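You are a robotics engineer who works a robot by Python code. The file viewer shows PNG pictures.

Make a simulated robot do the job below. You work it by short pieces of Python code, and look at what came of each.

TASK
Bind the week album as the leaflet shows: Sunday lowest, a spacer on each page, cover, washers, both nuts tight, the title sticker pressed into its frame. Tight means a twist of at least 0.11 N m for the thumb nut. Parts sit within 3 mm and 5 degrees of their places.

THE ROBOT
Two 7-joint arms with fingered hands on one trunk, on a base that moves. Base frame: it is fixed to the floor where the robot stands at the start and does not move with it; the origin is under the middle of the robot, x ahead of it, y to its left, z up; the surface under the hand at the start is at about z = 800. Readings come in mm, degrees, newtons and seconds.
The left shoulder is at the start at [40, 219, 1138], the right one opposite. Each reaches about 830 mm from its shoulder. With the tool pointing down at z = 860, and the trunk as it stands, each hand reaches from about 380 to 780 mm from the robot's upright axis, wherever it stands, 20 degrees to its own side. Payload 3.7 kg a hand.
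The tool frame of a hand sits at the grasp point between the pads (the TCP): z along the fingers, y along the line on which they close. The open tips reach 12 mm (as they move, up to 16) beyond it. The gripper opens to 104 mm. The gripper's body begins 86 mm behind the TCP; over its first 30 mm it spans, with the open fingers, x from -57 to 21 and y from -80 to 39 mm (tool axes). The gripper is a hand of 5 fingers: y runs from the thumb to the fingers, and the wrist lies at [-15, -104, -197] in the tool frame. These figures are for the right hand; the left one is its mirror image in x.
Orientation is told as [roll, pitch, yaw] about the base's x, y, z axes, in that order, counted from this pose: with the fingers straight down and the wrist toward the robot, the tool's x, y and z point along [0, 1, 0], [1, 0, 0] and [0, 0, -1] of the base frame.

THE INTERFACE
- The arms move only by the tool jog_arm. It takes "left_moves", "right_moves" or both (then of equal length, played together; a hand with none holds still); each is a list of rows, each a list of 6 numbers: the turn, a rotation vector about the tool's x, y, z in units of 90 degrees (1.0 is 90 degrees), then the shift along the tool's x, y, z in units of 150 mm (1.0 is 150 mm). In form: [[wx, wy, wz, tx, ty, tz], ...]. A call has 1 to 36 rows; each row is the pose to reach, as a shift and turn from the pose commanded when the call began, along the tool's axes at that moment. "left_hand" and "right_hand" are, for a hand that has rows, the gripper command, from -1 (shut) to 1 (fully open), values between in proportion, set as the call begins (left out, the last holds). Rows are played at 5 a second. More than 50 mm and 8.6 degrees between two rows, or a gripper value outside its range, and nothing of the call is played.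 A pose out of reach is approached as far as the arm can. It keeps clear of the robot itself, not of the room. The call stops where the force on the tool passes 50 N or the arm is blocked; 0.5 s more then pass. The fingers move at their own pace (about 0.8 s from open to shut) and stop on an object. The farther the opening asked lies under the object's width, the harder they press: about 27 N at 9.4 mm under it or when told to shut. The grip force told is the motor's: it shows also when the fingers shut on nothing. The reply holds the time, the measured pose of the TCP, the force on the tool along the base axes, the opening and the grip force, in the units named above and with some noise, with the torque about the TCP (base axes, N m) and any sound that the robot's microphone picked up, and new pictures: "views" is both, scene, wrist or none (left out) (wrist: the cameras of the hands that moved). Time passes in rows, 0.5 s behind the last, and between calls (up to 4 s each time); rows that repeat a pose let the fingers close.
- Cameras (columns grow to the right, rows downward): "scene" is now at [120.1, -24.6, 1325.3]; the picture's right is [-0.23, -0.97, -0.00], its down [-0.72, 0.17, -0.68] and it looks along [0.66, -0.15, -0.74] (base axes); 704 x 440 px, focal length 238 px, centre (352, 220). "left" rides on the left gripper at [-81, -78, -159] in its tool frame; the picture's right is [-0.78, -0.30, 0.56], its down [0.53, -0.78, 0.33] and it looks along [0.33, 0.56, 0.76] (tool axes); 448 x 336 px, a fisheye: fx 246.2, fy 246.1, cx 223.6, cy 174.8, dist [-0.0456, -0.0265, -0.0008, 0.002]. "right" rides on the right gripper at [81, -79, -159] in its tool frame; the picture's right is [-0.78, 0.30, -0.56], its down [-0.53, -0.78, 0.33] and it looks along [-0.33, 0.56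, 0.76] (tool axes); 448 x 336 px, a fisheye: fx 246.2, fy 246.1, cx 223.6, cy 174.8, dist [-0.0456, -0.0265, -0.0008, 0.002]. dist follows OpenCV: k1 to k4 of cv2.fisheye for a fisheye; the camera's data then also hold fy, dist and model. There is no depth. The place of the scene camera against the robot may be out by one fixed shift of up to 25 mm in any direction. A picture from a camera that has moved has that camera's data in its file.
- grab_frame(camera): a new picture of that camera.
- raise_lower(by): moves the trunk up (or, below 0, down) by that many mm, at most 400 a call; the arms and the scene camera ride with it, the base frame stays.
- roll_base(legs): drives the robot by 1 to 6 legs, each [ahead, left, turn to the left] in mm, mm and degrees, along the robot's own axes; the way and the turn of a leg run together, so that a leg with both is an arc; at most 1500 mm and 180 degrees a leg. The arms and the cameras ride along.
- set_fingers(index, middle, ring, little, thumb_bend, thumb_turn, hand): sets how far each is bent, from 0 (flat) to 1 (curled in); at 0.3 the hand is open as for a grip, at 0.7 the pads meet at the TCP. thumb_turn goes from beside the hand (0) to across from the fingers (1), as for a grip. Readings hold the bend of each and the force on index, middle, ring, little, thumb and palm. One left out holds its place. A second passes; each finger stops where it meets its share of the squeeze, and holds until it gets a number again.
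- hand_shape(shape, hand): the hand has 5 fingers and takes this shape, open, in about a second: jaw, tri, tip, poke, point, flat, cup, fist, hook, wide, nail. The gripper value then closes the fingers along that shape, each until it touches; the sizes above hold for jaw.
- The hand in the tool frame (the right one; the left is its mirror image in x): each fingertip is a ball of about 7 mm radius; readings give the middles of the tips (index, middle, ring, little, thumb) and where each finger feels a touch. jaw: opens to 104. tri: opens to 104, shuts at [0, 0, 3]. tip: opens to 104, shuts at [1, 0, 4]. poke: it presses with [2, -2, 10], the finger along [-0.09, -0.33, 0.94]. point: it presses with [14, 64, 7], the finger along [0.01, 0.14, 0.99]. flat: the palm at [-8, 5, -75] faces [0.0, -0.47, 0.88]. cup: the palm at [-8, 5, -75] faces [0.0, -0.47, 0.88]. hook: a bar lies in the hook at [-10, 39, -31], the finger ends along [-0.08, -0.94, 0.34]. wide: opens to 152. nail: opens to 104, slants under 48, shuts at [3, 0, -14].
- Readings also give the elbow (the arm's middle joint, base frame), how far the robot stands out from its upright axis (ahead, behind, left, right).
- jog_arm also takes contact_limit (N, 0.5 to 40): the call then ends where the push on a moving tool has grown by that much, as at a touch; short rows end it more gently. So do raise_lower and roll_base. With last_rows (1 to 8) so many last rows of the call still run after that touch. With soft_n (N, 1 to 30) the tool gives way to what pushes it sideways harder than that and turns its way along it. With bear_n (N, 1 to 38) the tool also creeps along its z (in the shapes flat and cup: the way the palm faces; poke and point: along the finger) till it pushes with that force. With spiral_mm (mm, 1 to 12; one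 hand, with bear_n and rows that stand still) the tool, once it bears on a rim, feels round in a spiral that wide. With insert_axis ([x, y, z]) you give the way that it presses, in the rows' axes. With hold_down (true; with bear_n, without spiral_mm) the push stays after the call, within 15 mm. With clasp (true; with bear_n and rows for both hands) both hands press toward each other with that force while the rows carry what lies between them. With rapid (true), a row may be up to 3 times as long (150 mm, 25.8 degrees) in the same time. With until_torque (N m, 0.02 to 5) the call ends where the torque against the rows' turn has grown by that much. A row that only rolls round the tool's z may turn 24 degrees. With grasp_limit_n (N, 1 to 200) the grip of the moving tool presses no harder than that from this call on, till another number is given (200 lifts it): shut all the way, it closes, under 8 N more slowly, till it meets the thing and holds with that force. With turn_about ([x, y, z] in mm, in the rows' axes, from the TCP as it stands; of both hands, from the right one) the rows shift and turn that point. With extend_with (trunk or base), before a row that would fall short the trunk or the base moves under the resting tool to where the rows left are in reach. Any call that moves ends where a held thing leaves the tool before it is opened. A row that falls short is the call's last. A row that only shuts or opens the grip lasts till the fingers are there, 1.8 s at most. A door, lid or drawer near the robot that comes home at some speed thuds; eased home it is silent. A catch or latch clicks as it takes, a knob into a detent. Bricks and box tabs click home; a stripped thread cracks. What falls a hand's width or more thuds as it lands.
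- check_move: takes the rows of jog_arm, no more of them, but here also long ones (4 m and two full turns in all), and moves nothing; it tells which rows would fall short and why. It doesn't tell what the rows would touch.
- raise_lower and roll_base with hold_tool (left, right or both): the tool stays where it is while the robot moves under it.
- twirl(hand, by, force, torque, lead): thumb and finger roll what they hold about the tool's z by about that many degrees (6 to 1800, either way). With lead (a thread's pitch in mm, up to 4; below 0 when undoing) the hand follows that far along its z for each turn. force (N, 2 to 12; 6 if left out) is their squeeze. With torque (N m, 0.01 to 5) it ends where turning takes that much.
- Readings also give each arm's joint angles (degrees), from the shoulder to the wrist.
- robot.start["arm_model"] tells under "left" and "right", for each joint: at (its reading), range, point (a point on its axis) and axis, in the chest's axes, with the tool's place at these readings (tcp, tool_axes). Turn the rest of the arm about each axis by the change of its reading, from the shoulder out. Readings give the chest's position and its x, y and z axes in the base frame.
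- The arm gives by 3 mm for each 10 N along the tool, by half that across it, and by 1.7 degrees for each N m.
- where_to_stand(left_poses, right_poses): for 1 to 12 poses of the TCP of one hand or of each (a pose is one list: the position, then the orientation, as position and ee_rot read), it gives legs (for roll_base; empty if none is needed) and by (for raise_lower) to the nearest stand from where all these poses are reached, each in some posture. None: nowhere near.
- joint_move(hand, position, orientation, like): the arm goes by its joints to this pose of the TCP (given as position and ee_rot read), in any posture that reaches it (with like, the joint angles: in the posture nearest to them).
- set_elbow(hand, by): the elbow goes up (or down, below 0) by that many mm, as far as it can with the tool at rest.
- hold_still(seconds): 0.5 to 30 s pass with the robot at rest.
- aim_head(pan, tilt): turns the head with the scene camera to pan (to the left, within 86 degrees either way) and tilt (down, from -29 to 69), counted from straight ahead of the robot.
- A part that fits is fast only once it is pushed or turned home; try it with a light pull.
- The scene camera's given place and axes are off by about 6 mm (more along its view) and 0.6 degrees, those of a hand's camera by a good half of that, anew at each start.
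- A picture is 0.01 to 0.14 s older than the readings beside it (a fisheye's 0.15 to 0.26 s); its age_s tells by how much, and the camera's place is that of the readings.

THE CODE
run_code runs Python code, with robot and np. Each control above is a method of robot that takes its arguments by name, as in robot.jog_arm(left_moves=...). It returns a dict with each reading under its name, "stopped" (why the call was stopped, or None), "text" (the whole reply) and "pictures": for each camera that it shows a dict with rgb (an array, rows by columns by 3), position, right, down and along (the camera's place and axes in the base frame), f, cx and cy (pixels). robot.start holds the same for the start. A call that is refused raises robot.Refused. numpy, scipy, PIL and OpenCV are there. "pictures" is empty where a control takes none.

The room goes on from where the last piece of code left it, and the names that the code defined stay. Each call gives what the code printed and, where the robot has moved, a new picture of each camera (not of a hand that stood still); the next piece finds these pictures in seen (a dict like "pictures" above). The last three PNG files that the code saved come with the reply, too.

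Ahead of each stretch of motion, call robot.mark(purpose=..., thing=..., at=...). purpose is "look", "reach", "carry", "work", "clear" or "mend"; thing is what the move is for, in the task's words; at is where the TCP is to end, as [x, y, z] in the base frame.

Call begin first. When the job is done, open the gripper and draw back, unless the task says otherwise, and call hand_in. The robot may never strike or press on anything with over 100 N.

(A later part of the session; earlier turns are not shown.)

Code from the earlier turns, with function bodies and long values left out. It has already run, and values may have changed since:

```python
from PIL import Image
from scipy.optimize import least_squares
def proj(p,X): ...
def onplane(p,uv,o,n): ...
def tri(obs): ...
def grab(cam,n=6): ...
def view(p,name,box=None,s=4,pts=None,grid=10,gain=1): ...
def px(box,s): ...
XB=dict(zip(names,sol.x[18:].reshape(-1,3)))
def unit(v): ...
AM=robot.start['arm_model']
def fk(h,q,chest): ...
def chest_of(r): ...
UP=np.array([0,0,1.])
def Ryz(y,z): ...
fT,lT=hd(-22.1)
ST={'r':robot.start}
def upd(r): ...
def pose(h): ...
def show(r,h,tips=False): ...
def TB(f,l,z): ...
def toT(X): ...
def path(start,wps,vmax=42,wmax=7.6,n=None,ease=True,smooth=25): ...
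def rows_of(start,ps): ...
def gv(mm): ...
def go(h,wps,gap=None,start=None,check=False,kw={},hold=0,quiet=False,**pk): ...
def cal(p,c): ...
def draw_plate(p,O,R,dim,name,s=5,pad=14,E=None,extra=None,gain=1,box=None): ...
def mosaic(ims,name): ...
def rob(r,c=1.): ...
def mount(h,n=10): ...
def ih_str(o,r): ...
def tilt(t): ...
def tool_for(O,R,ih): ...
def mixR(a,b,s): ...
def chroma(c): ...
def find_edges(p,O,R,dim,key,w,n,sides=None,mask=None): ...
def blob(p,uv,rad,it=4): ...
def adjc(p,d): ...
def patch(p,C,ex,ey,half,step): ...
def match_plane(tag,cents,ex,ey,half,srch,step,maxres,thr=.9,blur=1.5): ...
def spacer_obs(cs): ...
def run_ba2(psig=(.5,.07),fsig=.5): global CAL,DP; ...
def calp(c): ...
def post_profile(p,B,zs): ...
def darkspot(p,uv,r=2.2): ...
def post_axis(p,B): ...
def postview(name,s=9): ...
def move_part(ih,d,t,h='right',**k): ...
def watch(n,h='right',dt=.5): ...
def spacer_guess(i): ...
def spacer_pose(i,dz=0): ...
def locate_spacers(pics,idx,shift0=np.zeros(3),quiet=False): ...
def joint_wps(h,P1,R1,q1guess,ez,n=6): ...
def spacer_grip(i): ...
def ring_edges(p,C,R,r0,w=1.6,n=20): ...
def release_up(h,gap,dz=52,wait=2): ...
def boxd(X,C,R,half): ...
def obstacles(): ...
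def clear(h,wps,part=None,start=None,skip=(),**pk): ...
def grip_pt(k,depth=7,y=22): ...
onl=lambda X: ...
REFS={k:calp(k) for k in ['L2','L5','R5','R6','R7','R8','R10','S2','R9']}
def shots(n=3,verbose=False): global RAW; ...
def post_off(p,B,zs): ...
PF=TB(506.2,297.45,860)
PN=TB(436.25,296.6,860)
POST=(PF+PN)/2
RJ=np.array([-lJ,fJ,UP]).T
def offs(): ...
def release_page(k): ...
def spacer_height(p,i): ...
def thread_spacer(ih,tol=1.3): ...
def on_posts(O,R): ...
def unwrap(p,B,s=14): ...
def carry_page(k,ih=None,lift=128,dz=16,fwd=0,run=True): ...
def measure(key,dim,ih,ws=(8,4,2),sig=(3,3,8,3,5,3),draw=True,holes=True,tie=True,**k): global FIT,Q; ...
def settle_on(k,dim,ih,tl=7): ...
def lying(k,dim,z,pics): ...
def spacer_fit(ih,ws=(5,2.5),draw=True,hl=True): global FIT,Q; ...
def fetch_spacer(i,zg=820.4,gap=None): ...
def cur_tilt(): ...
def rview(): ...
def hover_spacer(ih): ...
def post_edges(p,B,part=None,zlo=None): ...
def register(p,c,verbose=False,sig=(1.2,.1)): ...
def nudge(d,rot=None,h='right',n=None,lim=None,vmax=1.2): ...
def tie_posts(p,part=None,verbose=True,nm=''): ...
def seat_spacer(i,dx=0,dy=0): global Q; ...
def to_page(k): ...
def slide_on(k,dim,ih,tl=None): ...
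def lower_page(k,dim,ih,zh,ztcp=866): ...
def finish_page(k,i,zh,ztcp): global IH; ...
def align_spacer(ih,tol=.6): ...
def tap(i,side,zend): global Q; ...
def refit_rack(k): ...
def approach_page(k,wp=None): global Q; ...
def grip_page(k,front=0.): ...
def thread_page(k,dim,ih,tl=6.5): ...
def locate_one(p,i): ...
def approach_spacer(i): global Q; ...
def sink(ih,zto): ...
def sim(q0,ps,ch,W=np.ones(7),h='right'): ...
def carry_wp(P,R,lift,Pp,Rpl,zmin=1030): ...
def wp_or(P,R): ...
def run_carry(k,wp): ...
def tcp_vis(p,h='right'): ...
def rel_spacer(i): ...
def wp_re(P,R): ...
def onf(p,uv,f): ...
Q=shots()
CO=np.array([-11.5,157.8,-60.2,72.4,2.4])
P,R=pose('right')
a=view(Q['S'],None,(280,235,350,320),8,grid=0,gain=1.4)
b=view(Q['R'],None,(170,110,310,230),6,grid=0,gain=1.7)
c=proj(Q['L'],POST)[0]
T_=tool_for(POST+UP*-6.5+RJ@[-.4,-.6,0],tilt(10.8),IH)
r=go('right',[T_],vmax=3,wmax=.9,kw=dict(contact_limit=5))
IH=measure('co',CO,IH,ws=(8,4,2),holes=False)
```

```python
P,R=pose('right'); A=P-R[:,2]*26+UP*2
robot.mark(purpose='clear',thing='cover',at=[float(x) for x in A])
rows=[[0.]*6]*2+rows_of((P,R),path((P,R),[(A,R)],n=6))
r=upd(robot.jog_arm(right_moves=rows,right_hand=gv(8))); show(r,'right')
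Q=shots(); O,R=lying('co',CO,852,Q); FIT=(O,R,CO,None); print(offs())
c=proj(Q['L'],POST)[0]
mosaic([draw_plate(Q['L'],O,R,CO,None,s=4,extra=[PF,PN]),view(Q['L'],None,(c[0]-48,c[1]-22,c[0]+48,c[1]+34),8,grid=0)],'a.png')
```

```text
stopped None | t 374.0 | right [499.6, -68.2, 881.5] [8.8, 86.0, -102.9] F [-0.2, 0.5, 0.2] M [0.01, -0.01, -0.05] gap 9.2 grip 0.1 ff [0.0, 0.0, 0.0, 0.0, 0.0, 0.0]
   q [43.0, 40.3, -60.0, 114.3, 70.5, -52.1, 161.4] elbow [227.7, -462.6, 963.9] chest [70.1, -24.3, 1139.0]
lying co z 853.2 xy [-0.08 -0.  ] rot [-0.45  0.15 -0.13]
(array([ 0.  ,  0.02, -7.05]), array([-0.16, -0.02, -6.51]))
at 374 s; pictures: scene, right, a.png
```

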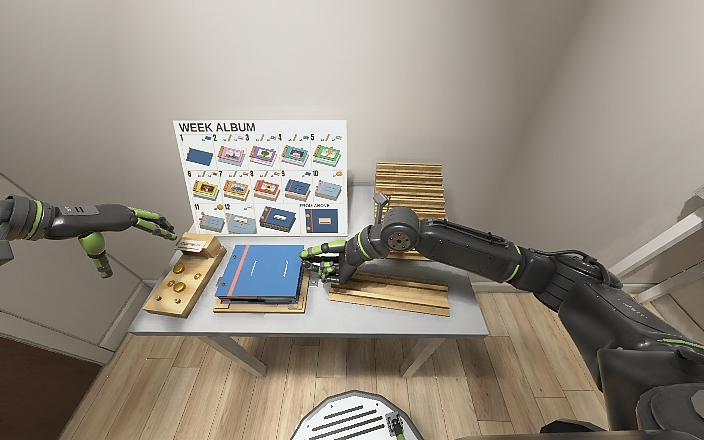

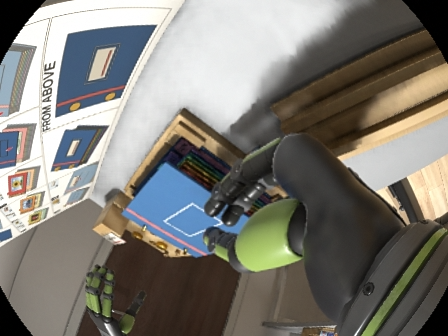

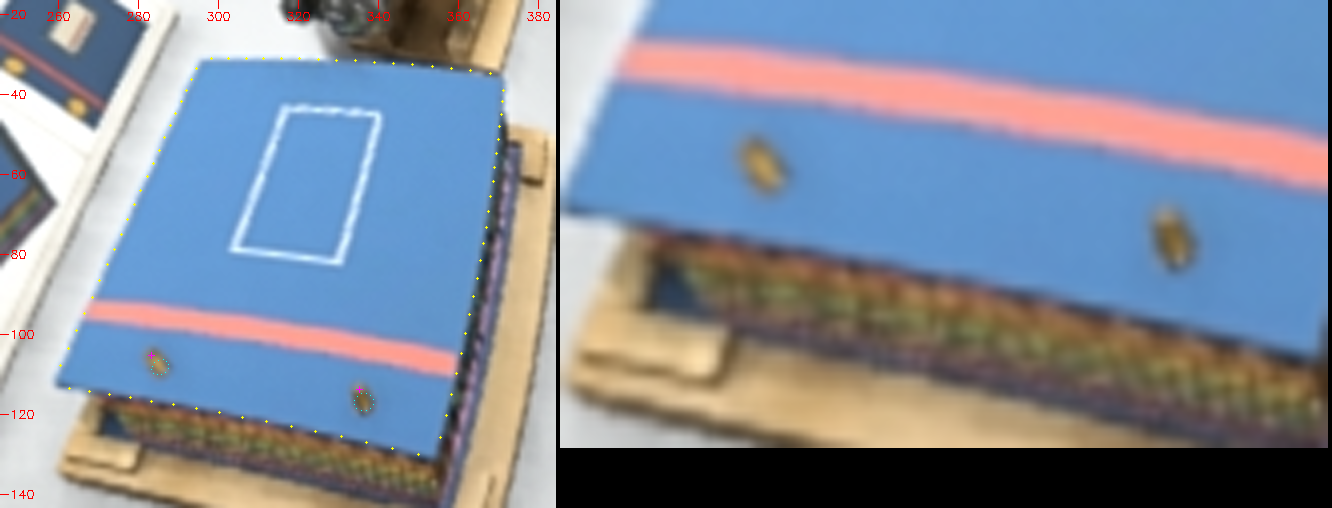

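```python
COV=(O.copy(),R.copy()); Q=shots(4)
Image.fromarray(Q['L']['rgb']).resize((1344,1008),Image.BICUBIC).save('a.png')
print({k:toT(v).round(1) for k,v in XB.items() if any(s in k for s in ('wash','nut','peg','st','tray'))})
u=proj(Q['L'],[TB(471,383,824.5),TB(452,435.5,824.5),TB(487,433,830),TB(440,408,830)]); print(u)
view(Q['L'],'b.png',(u[:,0].min()-35,u[:,1].min()-30,u[:,0].max()+60,u[:,1].max()+30),8,grid=20);
show(ST['r'],'left',True); print(toT(Q['L']['position']))
```

```text
{'postF_base': array([505.7, 297.7, 814.4]), 'postN_base': array([435.9, 296.9, 813.3]), 'postF_top': array([505.6, 297.7, 860.5]), 'postN_top': array([435.7, 297.9, 861.7]), 'nutF': array([486.7, 433.5, 832. ]), 'nutN': array([440. , 408.3, 832. ]), 'washR': array([470.7, 383.7, 825.8]), 'washL': array([451.6, 435.9, 825.6]), 'pegL': array([415.2, 444. , 827.7]), 'pegR': array([409.9, 397.7, 828.4]), 'stk_FR': array([539.3, 373.1, 869.9]), 'stk_NR': array([510.4, 376. , 867. ]), 'stk_NL': array([516.8, 439.6, 868.8]), 'stk_FL': array([546.1, 437. , 868.8]), 'leaf_wash': array([696.3,  57.1, 955.6])}
[[292.38 184.64]
 [287.65 230.56]
 [262.77 216.83]
 [305.05 211.56]]
stopped None | t 374.0 | left [598.8, 238.1, 930.3] [0.0, 0.1, -60.2] F [0.0, 0.6, 0.5] M [-0.03, 0.04, -0.02] gap 103.5 grip 0.2 ff [0.1, 0.1, 0.0, 0.0, 0.0, 0.1]
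   q [53.7, 67.3, -44.5, 94.2, 97.0, -70.5, -33.2] elbow [293.7, 453.8, 1072.3] chest [70.1, -24.3, 1139.0]
   tips [[-5.9, 58.3, 2.3], [11.4, 59.4, 3.9], [27.3, 59.2, -0.1], [42.5, 57.0, -19.3], [0.7, -59.4, 2.1]] bend [0.3, 0.3, 0.3, 0.3, 0.3, 0.97]
[ 347.37  431.53 1093.4 ]
at 374 s; pictures: a.png, b.png
```

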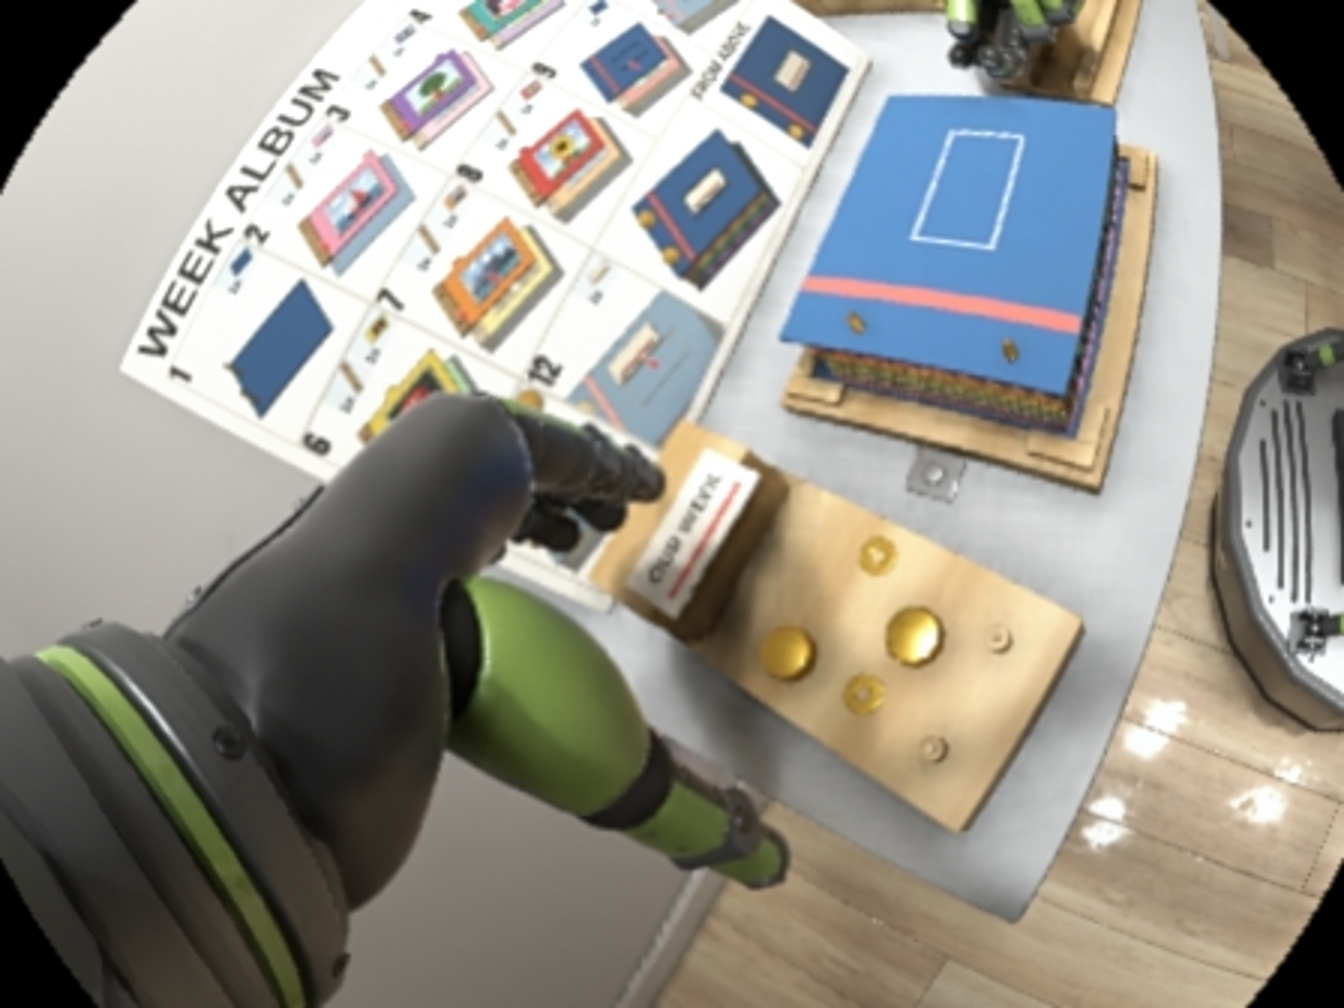

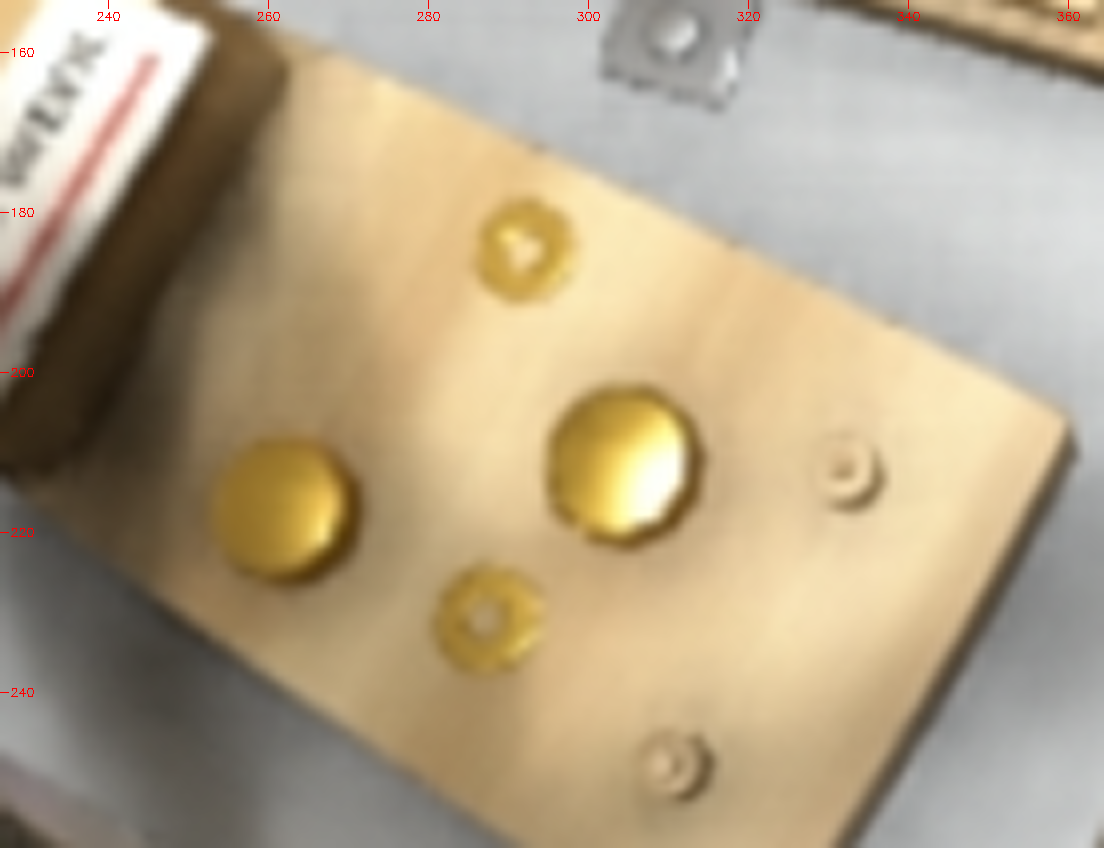

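```python
def trayview(p,s,pad=14,gain=1.1,pts=None):
    u=proj(p,[XB[k] for k in ('washR','washL','nutF','nutN','pegL','pegR')])
    return view(p,None,(u[:,0].min()-pad,u[:,1].min()-pad,u[:,0].max()+pad,u[:,1].max()+pad),s,grid=10,gain=gain,pts=pts)
Q['S']=register(cal(grab('scene',6),'S'),'S')
mosaic([trayview(Q['S'],12,10),trayview(REFS['R11'],7)],'a.png')
mosaic([trayview(Q['R'],12,10,1.4)],'b.png')
print(toT(Q['R']['position']))
```

```text
[566.92 -27.42 969.72]
at 374 s; pictures: a.png, b.png
```

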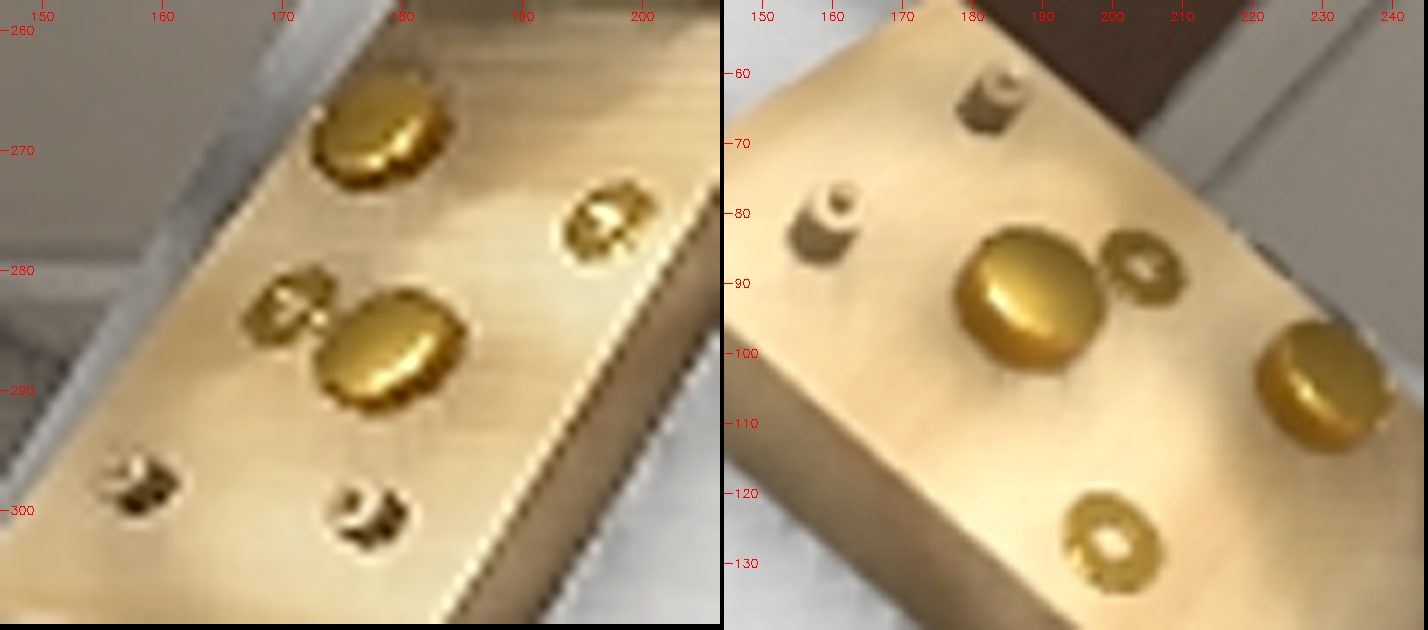

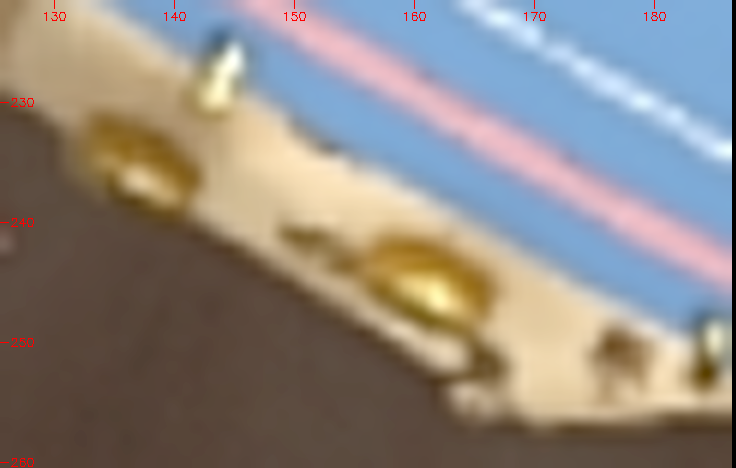

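```python
cs={'NR':TB(386,378,823),'NL':TB(394,468,823)}
ims=[]
for nm,p in (('L',Q['L']),('R11',REFS['R11']),('S',Q['S'])):
    row=[]
    for k,X in cs.items():
        u=proj(p,X)[0]; print(nm,k,u); b=(int(u[0])-14,int(u[1])-14,int(u[0])+14,int(u[1])+14); row.append(view(p,None,b,14,grid=5,gain=1.2))
    ims.append(np.vstack(row))
mosaic(ims,'a.png')
```

```text
L NR [357.95 203.8 ]
L NL [317.95 276.72]
R11 NR [128.98  83.05]
R11 NL [176.49  48.82]
S NR [182.28 312.49]
S NL [142.56 308.19]
at 374 s; pictures: a.png
```

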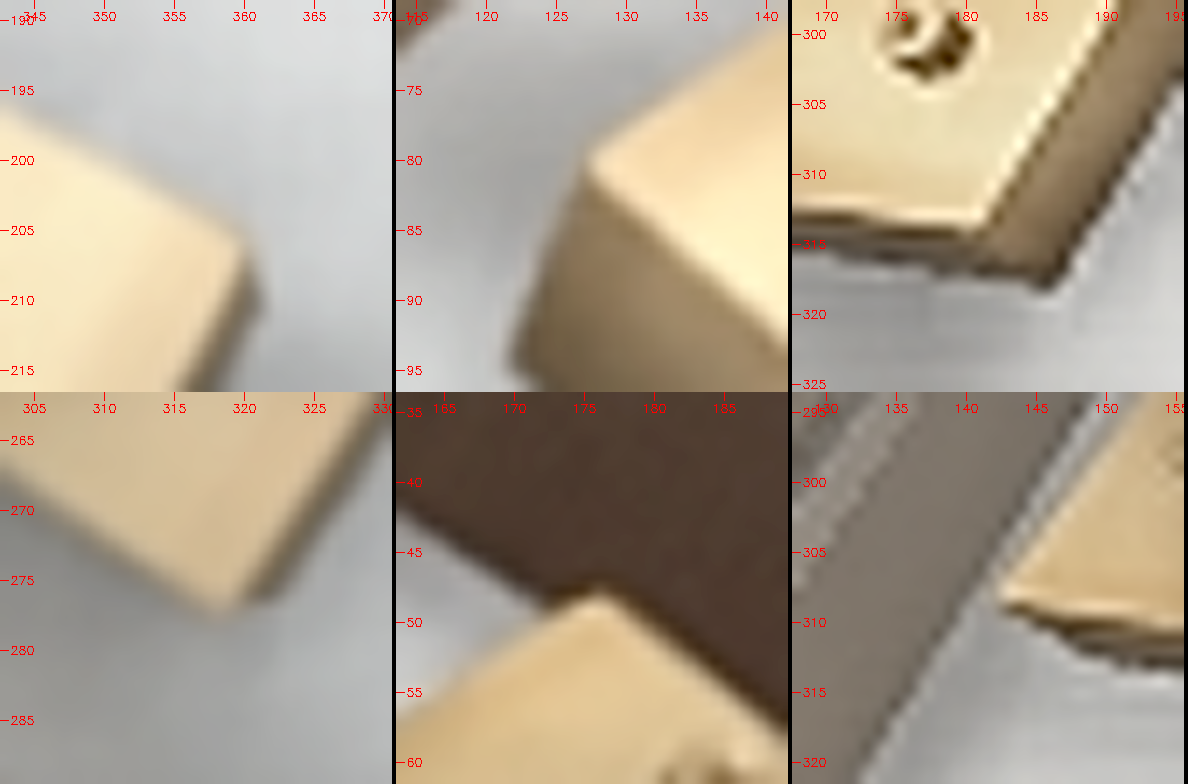

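```python
pL,pR,pS=Q['L'],REFS['R11'],Q['S']
for nm,ob in dict(NR=[(pL,(360.5,205.8)),(pR,(126.9,80.4)),(pS,(181.3,313.9))],NL=[(pL,(318.8,278.2)),(pR,(176.0,47.6)),(pS,(142,308.5))],NRb=[(pR,(121.6,94.6)),(pS,(186.2,318.2))]).items():
    X,e=tri([(p,np.array(u)) for p,u in ob]); print(nm,toT(X),e)
def fit_ring(pics,C,r0,R=np.eye(3),ws=(2.5,1.5,1.2),sig=(5,5,5,1),esig={},n=24,verbose=True,keep=None):
    C0=np.array(C,float); v=np.zeros(4); sig=np.array(sig,float)
    for w in ws:
        E=[(k,e) for k,p in pics.items() for e in ring_edges(p,C0+v[:3]*sig[:3],R,r0+v[3]*sig[3],w,n) if keep is None or keep(k,e)]
        def er(v): return np.array([(proj(pics[k],C0+v[:3]*sig[:3]+R@e[0]*(r0+v[3]*sig[3]))[0]-e[1])@e[2] for k,e in E])
        s_=np.array([esig.get(k,.4) for k,e in E])
        v=least_squares(lambda v:np.r_[rob(er(v)/s_,1.5),v],v).x
    if verbose: print('ring',toT(C0+v[:3]*sig[:3]),'r %.2f'%(r0+v[3]*sig[3]),{k:(sum(kk==k for kk,_ in E),round(float(np.std(er(v)[[kk==k for kk,_ in E]])),2)) for k in pics if any(kk==k for kk,_ in E)})
    return C0+v[:3]*sig[:3],r0+v[3]*sig[3]
WS={}
for k in ('washR','washL'): WS[k]=fit_ring(dict(L=pL,R=pR,S=pS),XB[k],7.3,esig=dict(S=.6))
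```

```text
NR [382.55 378.9  823.13] [array([-0.2, -0.3]), array([0. , 0.3]), array([-0.3,  0.2])]
NL [392.59 468.73 823.48] [array([-0.2, -0.4]), array([0.1, 0.1]), array([-0.3,  0.2])]
NRb [382.73 380.11 799.2 ] [array([ 0.2, -0.2]), array([0.1, 0. ])]
ring [470.77 383.57 824.95] r 8.14 {'L': (21, 0.37), 'R': (23, 0.37), 'S': (23, 0.5)}
ring [451.87 436.14 825.06] r 8.19 {'L': (22, 0.69), 'R': (24, 0.41), 'S': (23, 0.31)}
at 374 s; pictures: none, as the robot has not moved
```

```python
robot.mark(purpose='reach',thing='first washer',at=[float(x) for x in WS['washR'][0]+UP*3])
r=upd(robot.hand_shape(shape='nail',hand='left')); show(r,'left',True)
Q=shots(3); P,R=pose('left'); T=np.array(r['left_fingertips'])@R.T+P
a=view(Q['S'],None,(60,190,200,300),6,grid=0,gain=1.4,pts=proj(Q['S'],T))
u=proj(Q['R'],P)[0]; b=view(Q['R'],None,(u[0]-55,u[1]-45,u[0]+55,u[1]+45),6,grid=0,gain=1.6,pts=proj(Q['R'],T)); mosaic([a,b],'a.png')
```

```text
stopped None | t 374.9 | left [598.8, 238.0, 930.4] [0.0, 0.1, -60.2] F [-1.0, 0.5, -0.9] M [0.02, 0.01, 0.02] gap 98.9 grip 0.0 ff [0.0, 0.0, 0.0, 0.0, 0.1, 0.1]
   q [53.7, 67.3, -44.5, 94.2, 97.0, -70.5, -33.2] elbow [293.7, 453.8, 1072.3] chest [70.1, -24.3, 1139.0]
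   tips [[-0.1, 57.7, 2.7], [8.7, -3.2, -43.4], [25.8, -7.2, -51.7], [35.7, -9.2, -55.0], [0.7, -59.4, 2.1]] bend [0.31, 0.9, 0.93, 0.92, 0.33, 0.97]
at 375 s; pictures: scene, left, a.png
```

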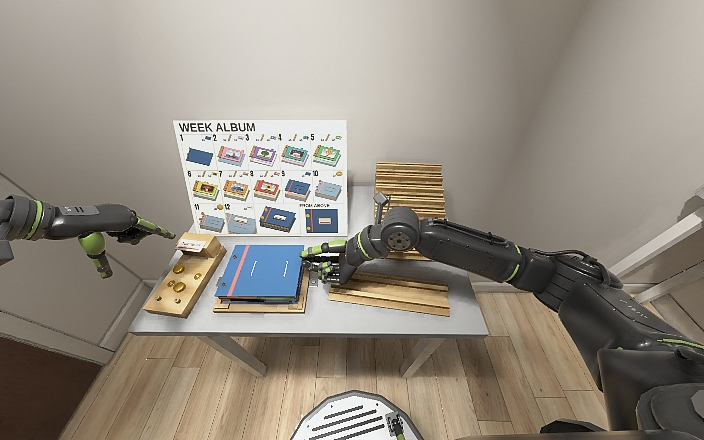

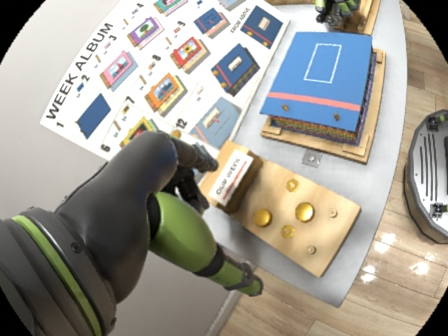

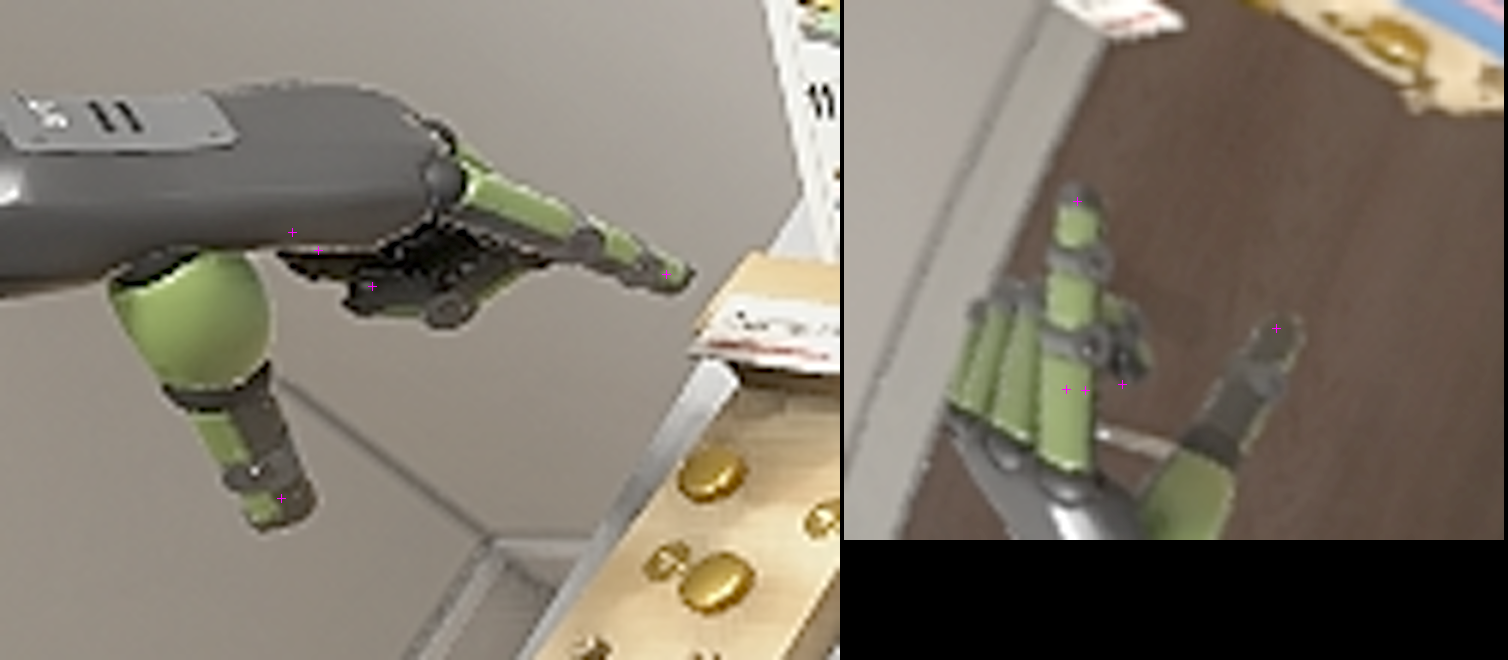

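```python
fs=px((60,190),6); u=proj(Q['R'],P)[0]; fr_=px((int(u[0]-55),int(u[1]-45)),6)
for nm,a,b in [('midDIP',(447,308),(1122,315)),('midPIP',(528,250),(1020,302)),('idxPIP',(583,238),(1078,342)),('idxDIP',(632,260),(1080,258)),('idxMCP',(445,178),(1075,490)),('idxTip',(672,273),(1078,203)),('thIP',(262,468),(1262,385)),('thTip',(281,503),(1278,335))]:
    X,e=tri([(Q['S'],fs(*a)),(Q['R'],fr_(b[0]-844,b[1]))]); print(nm,R.T@(X-P),e)
for nm,b,x in [('ringPIP',(997,304),30),('litPIP',(977,316),45),('midPIP',(1020,302),12)]:
    X=np.reshape(onplane(Q['R'],fr_(b[0]-844,b[1]),P+R[:,0]*x,R[:,0]),-1); print(nm,R.T@(X-P))
print(AM['left']['range'])
```

```text
midDIP [ 11.97   5.56 -20.84] [array([-0. , -0.1]), array([ 0.1, -0. ])]
midPIP [ 18.01  36.66 -28.95] [array([-0.4, -3.8]), array([ 3.7, -0.9])]
idxPIP [-12.93  47.14 -36.93] [array([-0. , -0.2]), array([ 0.2, -0. ])]
idxDIP [ -5.24  52.8  -13.14] [array([0. , 0.2]), array([-0.2,  0.1])]
idxMCP [-18.91  31.79 -82.39] [array([0. , 0.1]), array([-0.,  0.])]
idxTip [-2.18 59.31  2.06] [array([0. , 0.1]), array([-0.1,  0. ])]
thIP [ -8.36 -53.21 -19.63] [array([-0.2, -0.8]), array([ 0.7, -0.2])]
thTip [ -1.95 -59.46   0.55] [array([-0.2, -0.5]), array([ 0.4, -0.1])]
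ringPIP [ 30.    41.61 -38.9 ]
litPIP [ 45.    33.2  -46.32]
midPIP [ 12.    50.64 -34.53]
[[-66.0, 170.0], [-23.0, 147.0], [-147.0, 147.0], [2.0, 144.0], [-164.0, 164.0], [-115.0, 115.0], [-172.0, 172.0]]
at 375 s; pictures: none, as the robot has not moved
```

```python
a=view(Q['L'],None,(190,132,270,222),9,grid=10,gain=1.0); b=view(Q['S'],None,(168,226,228,266),12,grid=10,gain=1.0); mosaic([a,b],'a.png')
u=proj(Q['R'],XB['stk_NR'])[0]; view(Q['R'],'b.png',(u[0]-35,u[1]-40,u[0]+25,u[1]+25),12,grid=10,gain=1.3);
```

```text
at 375 s; pictures: a.png, b.png
```

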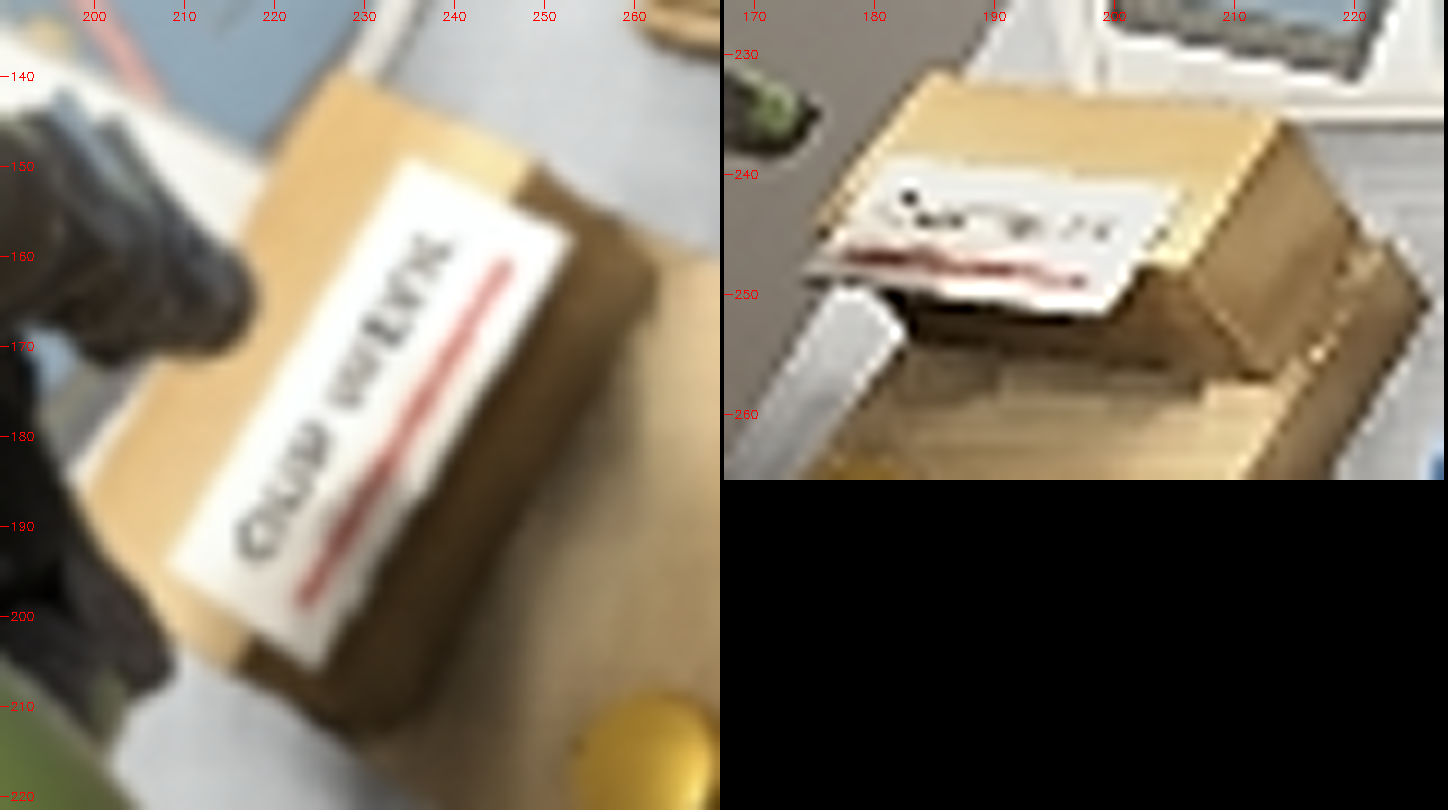

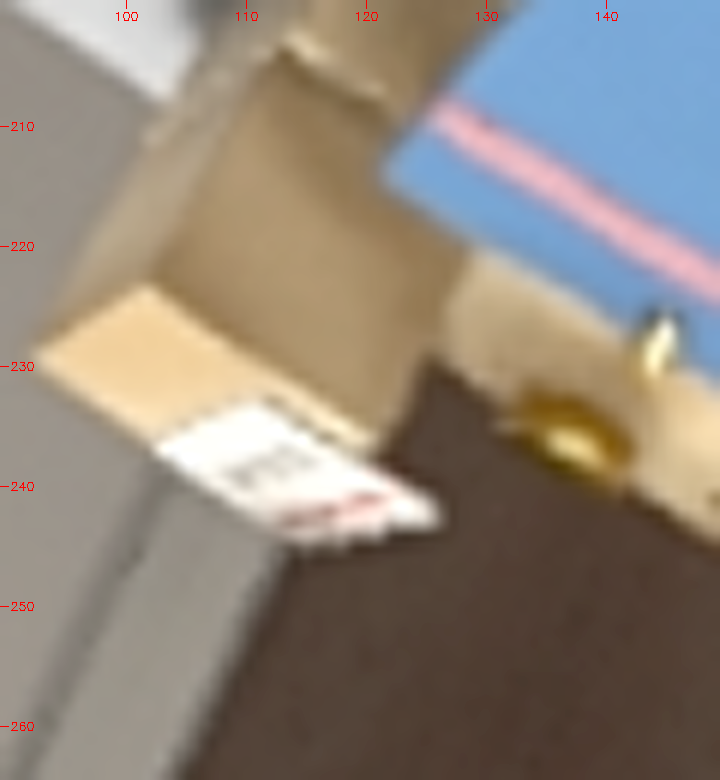

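```python
fl=px((190,132),9); fs=px((168,226),12); fr_=px((int(u[0]-35),int(u[1]-40)),12)
ob=dict(bFR=((338,68),(1283,118),(148,283)),bNR=((537,163),(1192,268),(378,440)),bNL=((230,668),(810,228),None),bFL=((78,495),(930,72),(32,357)),sFR=((405,156),(1182,187),(260,398)),sNR=((578,237),(1108,315),(447,522)),sNL=((318,670),(800,272),(305,547)),sFL=((163,572),(885,153),(150,448)))
for k,(a,b,c) in ob.items():
    o=[(Q['L'],fl(*a)),(Q['S'],fs(b[0]-724,b[1]))]+([(Q['R'],fr_(*c))] if c else [])
    X,e=tri(o); XB[k]=X; print(k,toT(X),e)
fK=unit((XB['bFR']-XB['bNR']+XB['bFL']-XB['bNL']+np.cross(XB['bFL']-XB['bFR']+XB['bNL']-XB['bNR'],UP))*[1,1,0]); lK=np.cross(UP,fK); RK=np.array([fK,lK,UP]).T; print(np.degrees(np.arctan2(fK@lT,fK@fT)))
HN=np.array([[0,19,0,7],[-5,28,-16,8],[-8,33,-27,8],[-12,39,-38,9],[-15,36,-60,9],[-19,32,-82,12],[12,5.6,-21,8],[13,23,-26,8],[14,41,-32,9],[8,36,-58,9],[28,3,-28,8],[29,20,-33,8],[30,38,-38,9],[40,0,-34,7],[42,15,-40,8],[45,31,-45,8],[0,30,-88,13],[22,30,-88,13],[44,26,-90,14],[0,-19,0,7],[-4,-30,-22,9],[-5,-38,-60,13],[-5,-45,-100,22],[15,-20,-115,40],[15,-60,-150,40],[15,-104,-197,50],[-81,-79,-159,28]],float)
def obsL():
    ob={k:v for k,v in obstacles().items() if k in('wall','leaflet','jig')}
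    Cb=np.mean([XB[k] for k in ('bFR','bNR','bNL','bFL')],0); Cs=np.mean([XB[k] for k in ('sFR','sNR','sNL','sFL')],0)
    ob['block']=(np.r_[Cb[:2],845],RK,[23,41,22.5]); ob['sticker']=(Cs,RK,[16,33,1]); ob['album']=(np.r_[(POST+RJ@[73,6,0])[:2],835],RJ,[85,67,18.5])
    for k,X in (('PF',PF),('PN',PN)): ob[k]=(X-UP*3,RJ,[3,3,5])
    for k in ON_TRAY: ob[k]=(np.r_[XB[k][:2],828],RK,[10,10,4.5])
    return ob
ON_TRAY=['nutF','nutN']
def clearL(ps,skip=(),S=None,lim=20):
    S=HN if S is None else S; ob=obsL(); best={}
    for i,(P,R) in enumerate(ps):
        X=S[:,:3]@R.T+P
        for k,(C,Rb,half) in ob.items():
            if k in skip: continue
            d=boxd(X,C,Rb,np.array(half))-S[:,3]
            if d.min()<best.get(k,(lim,))[0]: best[k]=(round(float(d.min()),1),i,int(d.argmin()))
    return best
def Rpsi(psi): a=np.radians(psi); return Ryz(fT*np.cos(a)+lT*np.sin(a),-UP)
for k,z in (('washR',826),('washL',826),('nutN',829),('nutF',829)):
    print(k,[(psi,min([v[0] for v in clearL([(np.r_[XB[k][:2],z],Rpsi(psi))],skip=(k,)).values()]+[20])) for psi in range(-180,180,15)])
```

```text
bFR [560.64 362.32 866.56] [array([0.1, 0.3]), array([ 0.2, -0.1]), array([0.1, 0.2])]
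bNR [522.57 366.8  865.75] [array([-0.3, -0.7]), array([-0.5,  0.1]), array([ 0.2, -0.4])]
bNL [530.41 444.87 867.69] [array([0.1, 0. ]), array([-0. , -0.1])]
bFL [568.91 435.26 869.49] [array([-1.4,  1.2]), array([1.4, 0.1]), array([0.5, 0.8])]
sFR [539.56 372.86 869.5 ] [array([0.1, 0.2]), array([0.2, 0.1]), array([-0.3,  0.2])]
sNR [508.4  375.56 869.19] [array([ 0.2, -0.8]), array([-0.5,  0.2]), array([-0.3, -0.4])]
sNL [517.2  439.56 869.67] [array([-0.7, -0.6]), array([-0.3,  0.3]), array([ 0.1, -0.2])]
sFL [546.95 437.25 870.02] [array([-0.3, -0.3]), array([-0.2,  0.2]), array([ 0. , -0.1])]
-7.559890883243192
washR [(-180, 2.4), (-165, 3.1), (-150, 5.8), (-135, 11.3), (-120, 5.2), (-105, 1.9), (-90, -2.7), (-75, -5.4), (-60, -7.6), (-45, -8.5), (-30, -7.6), (-15, -6.6), (0, -3.1), (15, -4.4), (30, -4.4), (45, -2.5), (60, 3.8), (75, 9.2), (90, 8.1), (105, 9.3), (120, 5.1), (135, 1.5), (150, -0.2), (165, 1.7)]
washL [(-180, -0.7), (-165, 0.6), (-150, 0.3), (-135, -3.2), (-120, -5.7), (-105, -7.0), (-90, -6.7), (-75, -1.7), (-60, 1.1), (-45, 3.8), (-30, 0.6), (-15, -0.7), (0, -0.7), (15, 0.6), (30, 0.3), (45, -3.2), (60, -5.7), (75, -7.0), (90, -6.7), (105, -1.7), (120, 3.1), (135, 3.8), (150, 0.6), (165, -0.7)]
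nutN [(-180, 14.0), (-165, 11.6), (-150, 12.9), (-135, 15.3), (-120, 19.0), (-105, 20), (-90, 15.1), (-75, 10.4), (-60, 9.3), (-45, 11.8), (-30, 16.0), (-15, 18.5), (0, 16.4), (15, 12.2), (30, 8.7), (45, 9.4), (60, 13.7), (75, 19.4), (90, 20), (105, 20), (120, 20), (135, 20), (150, 20), (165, 19.1)]
nutF [(-180, 1.3), (-165, 4.3), (-150, -0.0), (-135, -3.7), (-120, -8.4), (-105, -8.4), (-90, -8.4), (-75, -9.5), (-60, -9.5), (-45, -10.6), (-30, -12.7), (-15, -12.0), (0, -9.5), (15, -9.5), (30, -7.7), (45, -0.5), (60, 10.2), (75, 19.1), (90, 13.1), (105, 7.6), (120, 5.5), (135, 4.2), (150, 1.2), (165, 0.2)]
at 375 s; pictures: none, as the robot has not moved
```

```python
def clearL(ps,skip=(),S=None,lim=20):
    S=HN if S is None else S; ob=obsL(); best={}
    for i,(P,R) in enumerate(ps):
        X=S[:,:3]@R.T+P
        for k,(C,Rb,half) in ob.items():
            if k in skip: continue
            if k.startswith('nut'): d=np.hypot(np.maximum(np.linalg.norm((X-C)[:,:2],axis=1)-11,0),np.maximum(np.abs(X[:,2]-C[2])-4.5,0))-S[:,3]
            else: d=boxd(X,C,Rb,np.array(half))-S[:,3]
            if d.min()<best.get(k,(lim,))[0]: best[k]=(round(float(d.min()),1),i,int(d.argmin()))
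    return best
for psi in (-70,-60,-55,-50,-40): print('washL',psi,clearL([(np.r_[XB['washL'][:2],828],Rpsi(psi))]))
ch=chest_of(ST['r']); q0=np.array(ST['r']['left_joint angles']); P,R=pose('left')
for sgn,end in ((1,105),(-1,-180)):
    psis=np.arange(-38,end,sgn*7); X=TB(478,408,830)
    o=sim(q0,path((P,R),[(X,R)],n=4)+[(X,Rpsi(p)) for p in psis],ch,h='left')[4:]
    for p,(q,el) in list(zip(psis,o))[::2]: print(p,q.round(),toT(el).round(),np.linalg.norm(fk('left',q,ch)[0]-X).round(1))
```

```text
washL -70 {'block': (13.2, 0, 15), 'sticker': (1.8, 0, 15), 'nutF': (11.8, 0, 6), 'nutN': (2.5, 0, 0)}
washL -60 {'block': (12.8, 0, 15), 'sticker': (1.4, 0, 15), 'nutF': (11.3, 0, 0), 'nutN': (5.8, 0, 0)}
washL -55 {'block': (13.3, 0, 15), 'sticker': (1.9, 0, 15), 'nutF': (9.6, 0, 0), 'nutN': (7.5, 0, 0)}
washL -50 {'block': (14.1, 0, 15), 'sticker': (2.7, 0, 15), 'nutF': (8.0, 0, 0), 'nutN': (9.1, 0, 0)}
washL -40 {'block': (17.0, 0, 15), 'sticker': (6.7, 0, 12), 'nutF': (4.8, 0, 0), 'nutN': (12.3, 0, 0)}
-38 [ 45.  62. -50.  94.  89. -58. -32.] [ 114.  521. 1031.] 0.0
-24 [ 43.  64. -51. 100.  77. -53. -11.] [ 102.  525. 1036.] 0.0
-10 [ 42.  65. -51. 106.  63. -53.  13.] [  97.  525. 1035.] 0.0
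4 [ 40.  63. -50. 110.  49. -59.  34.] [  99.  522. 1027.] 0.0
18 [ 40.  60. -49. 112.  39. -69.  51.] [ 109.  515. 1015.] 0.0
32 [ 40.  56. -49. 113.  32. -80.  65.] [ 125.  505. 1001.] 0.0
46 [ 41.  51. -49. 112.  26. -92.  76.] [145. 492. 987.] 0.0
60 [  42.   46.  -49.  110.   23. -103.   86.] [167. 476. 974.] 0.0
74 [  43.   40.  -48.  105.   20. -112.   96.] [189. 458. 964.] 0.0
88 [  46.   36.  -49.  100.   20. -115.  106.] [210. 443. 962.] 20.3
102 [  51.   34.  -53.   94.   26. -115.  120.] [231. 438. 976.] 41.5
-38 [ 45.  62. -50.  94.  89. -58. -32.] [ 114.  521. 1031.] 0.0
-52 [ 47.  58. -49.  87.  97. -66. -51.] [ 133.  515. 1026.] 0.0
-66 [ 51.  54. -50.  79. 101. -76. -67.] [ 156.  506. 1023.] 0.0
-80 [ 55.  49. -51.  72. 102. -86. -80.] [ 182.  496. 1023.] 0.0
-94 [ 59.  45. -53.  64. 102. -95. -94.] [ 208.  483. 1026.] 0.0
-108 [  62.   40.  -56.   58.  100. -103. -106.] [ 233.  470. 1031.] 0.0
-122 [  66.   36.  -60.   52.   97. -110. -119.] [ 255.  455. 1038.] 0.0
-136 [  68.   33.  -64.   49.   93. -115. -132.] [ 272.  442. 1044.] 0.0
-150 [  71.   31.  -71.   48.   92. -115. -145.] [ 284.  433. 1054.] 9.2
-164 [  74.   30.  -79.   49.   92. -115. -156.] [ 292.  429. 1065.] 10.6
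-178 [  77.   29.  -87.   53.   91. -115. -166.] [ 295.  429. 1076.] 7.5
at 375 s; pictures: none, as the robot has not moved
```

```python
W0=WS['washL'][0]; Rw=Rpsi(-42); P,R=pose('left'); A=np.r_[W0[:2],846]
wp=[(np.r_[(W0-fT*3)[:2],885],Rw),(A,Rw)]
print(clearL(path((P,R),wp,vmax=18)))
robot.mark(purpose='reach',thing='first washer',at=[float(x) for x in np.r_[W0[:2],827]])
r=go('left',wp,gap=26,vmax=18,smooth=8); print(r['left_fingertips'],r['left_bend'])
Q=shots(3,verbose=True); Ql=cal(RAW['L'],'L'); P,R=pose('left'); T=np.array(r['left_fingertips'])@R.T+P
u=proj(Ql,P)[0]; a=view(Ql,None,(u[0]-55,u[1]-50,u[0]+55,u[1]+50),7,grid=10,gain=1.2,pts=proj(Ql,np.r_[T[[0,4]],[W0]]))
u=proj(Q['S'],P)[0]; b=view(Q['S'],None,(u[0]-30,u[1]-30,u[0]+35,u[1]+25),10,grid=0,gain=1.3,pts=proj(Q['S'],T[[0,4]])); mosaic([a,b],'a.png')
```

```text
{'sticker': (11.2, 6, 12), 'nutF': (11.1, 6, 0), 'nutN': (16.4, 6, 0)}
stopped None | t 376.9 | left [581.6, 233.4, 845.3] [-0.3, 0.0, -63.9] F [-0.2, -0.1, -0.6] M [-0.02, 0.04, 0.01] gap 26.4 grip 0.0 ff [0.0, 0.0, 0.0, 0.1, 0.1, 0.0]
   q [42.9, 67.0, -46.2, 93.9, 97.1, -61.0, -41.8] elbow [282.6, 457.0, 1046.2] chest [70.0, -24.3, 1139.0]
[[-1.9, 20.1, -13.8], [8.6, -4.0, -47.1], [25.4, -7.3, -55.1], [35.8, -8.0, -62.4], [-2.2, -19.5, -15.9]] [0.71, 0.93, 0.95, 0.96, 0.5, 1.0]
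reg R 6 [('JC3', [2.9, 2.3])] [-0.48 -1.45 -1.13  0.03  0.01  0.02] 0.08
reg L 55 [] [-0.55 -0.25  0.44 -0.01  0.02  0.02] 0.02
reg S 94 [] [ 0.06  0.1  -0.07  0.02 -0.01 -0.04] 0.04
at 377 s; pictures: scene, left, a.png
```

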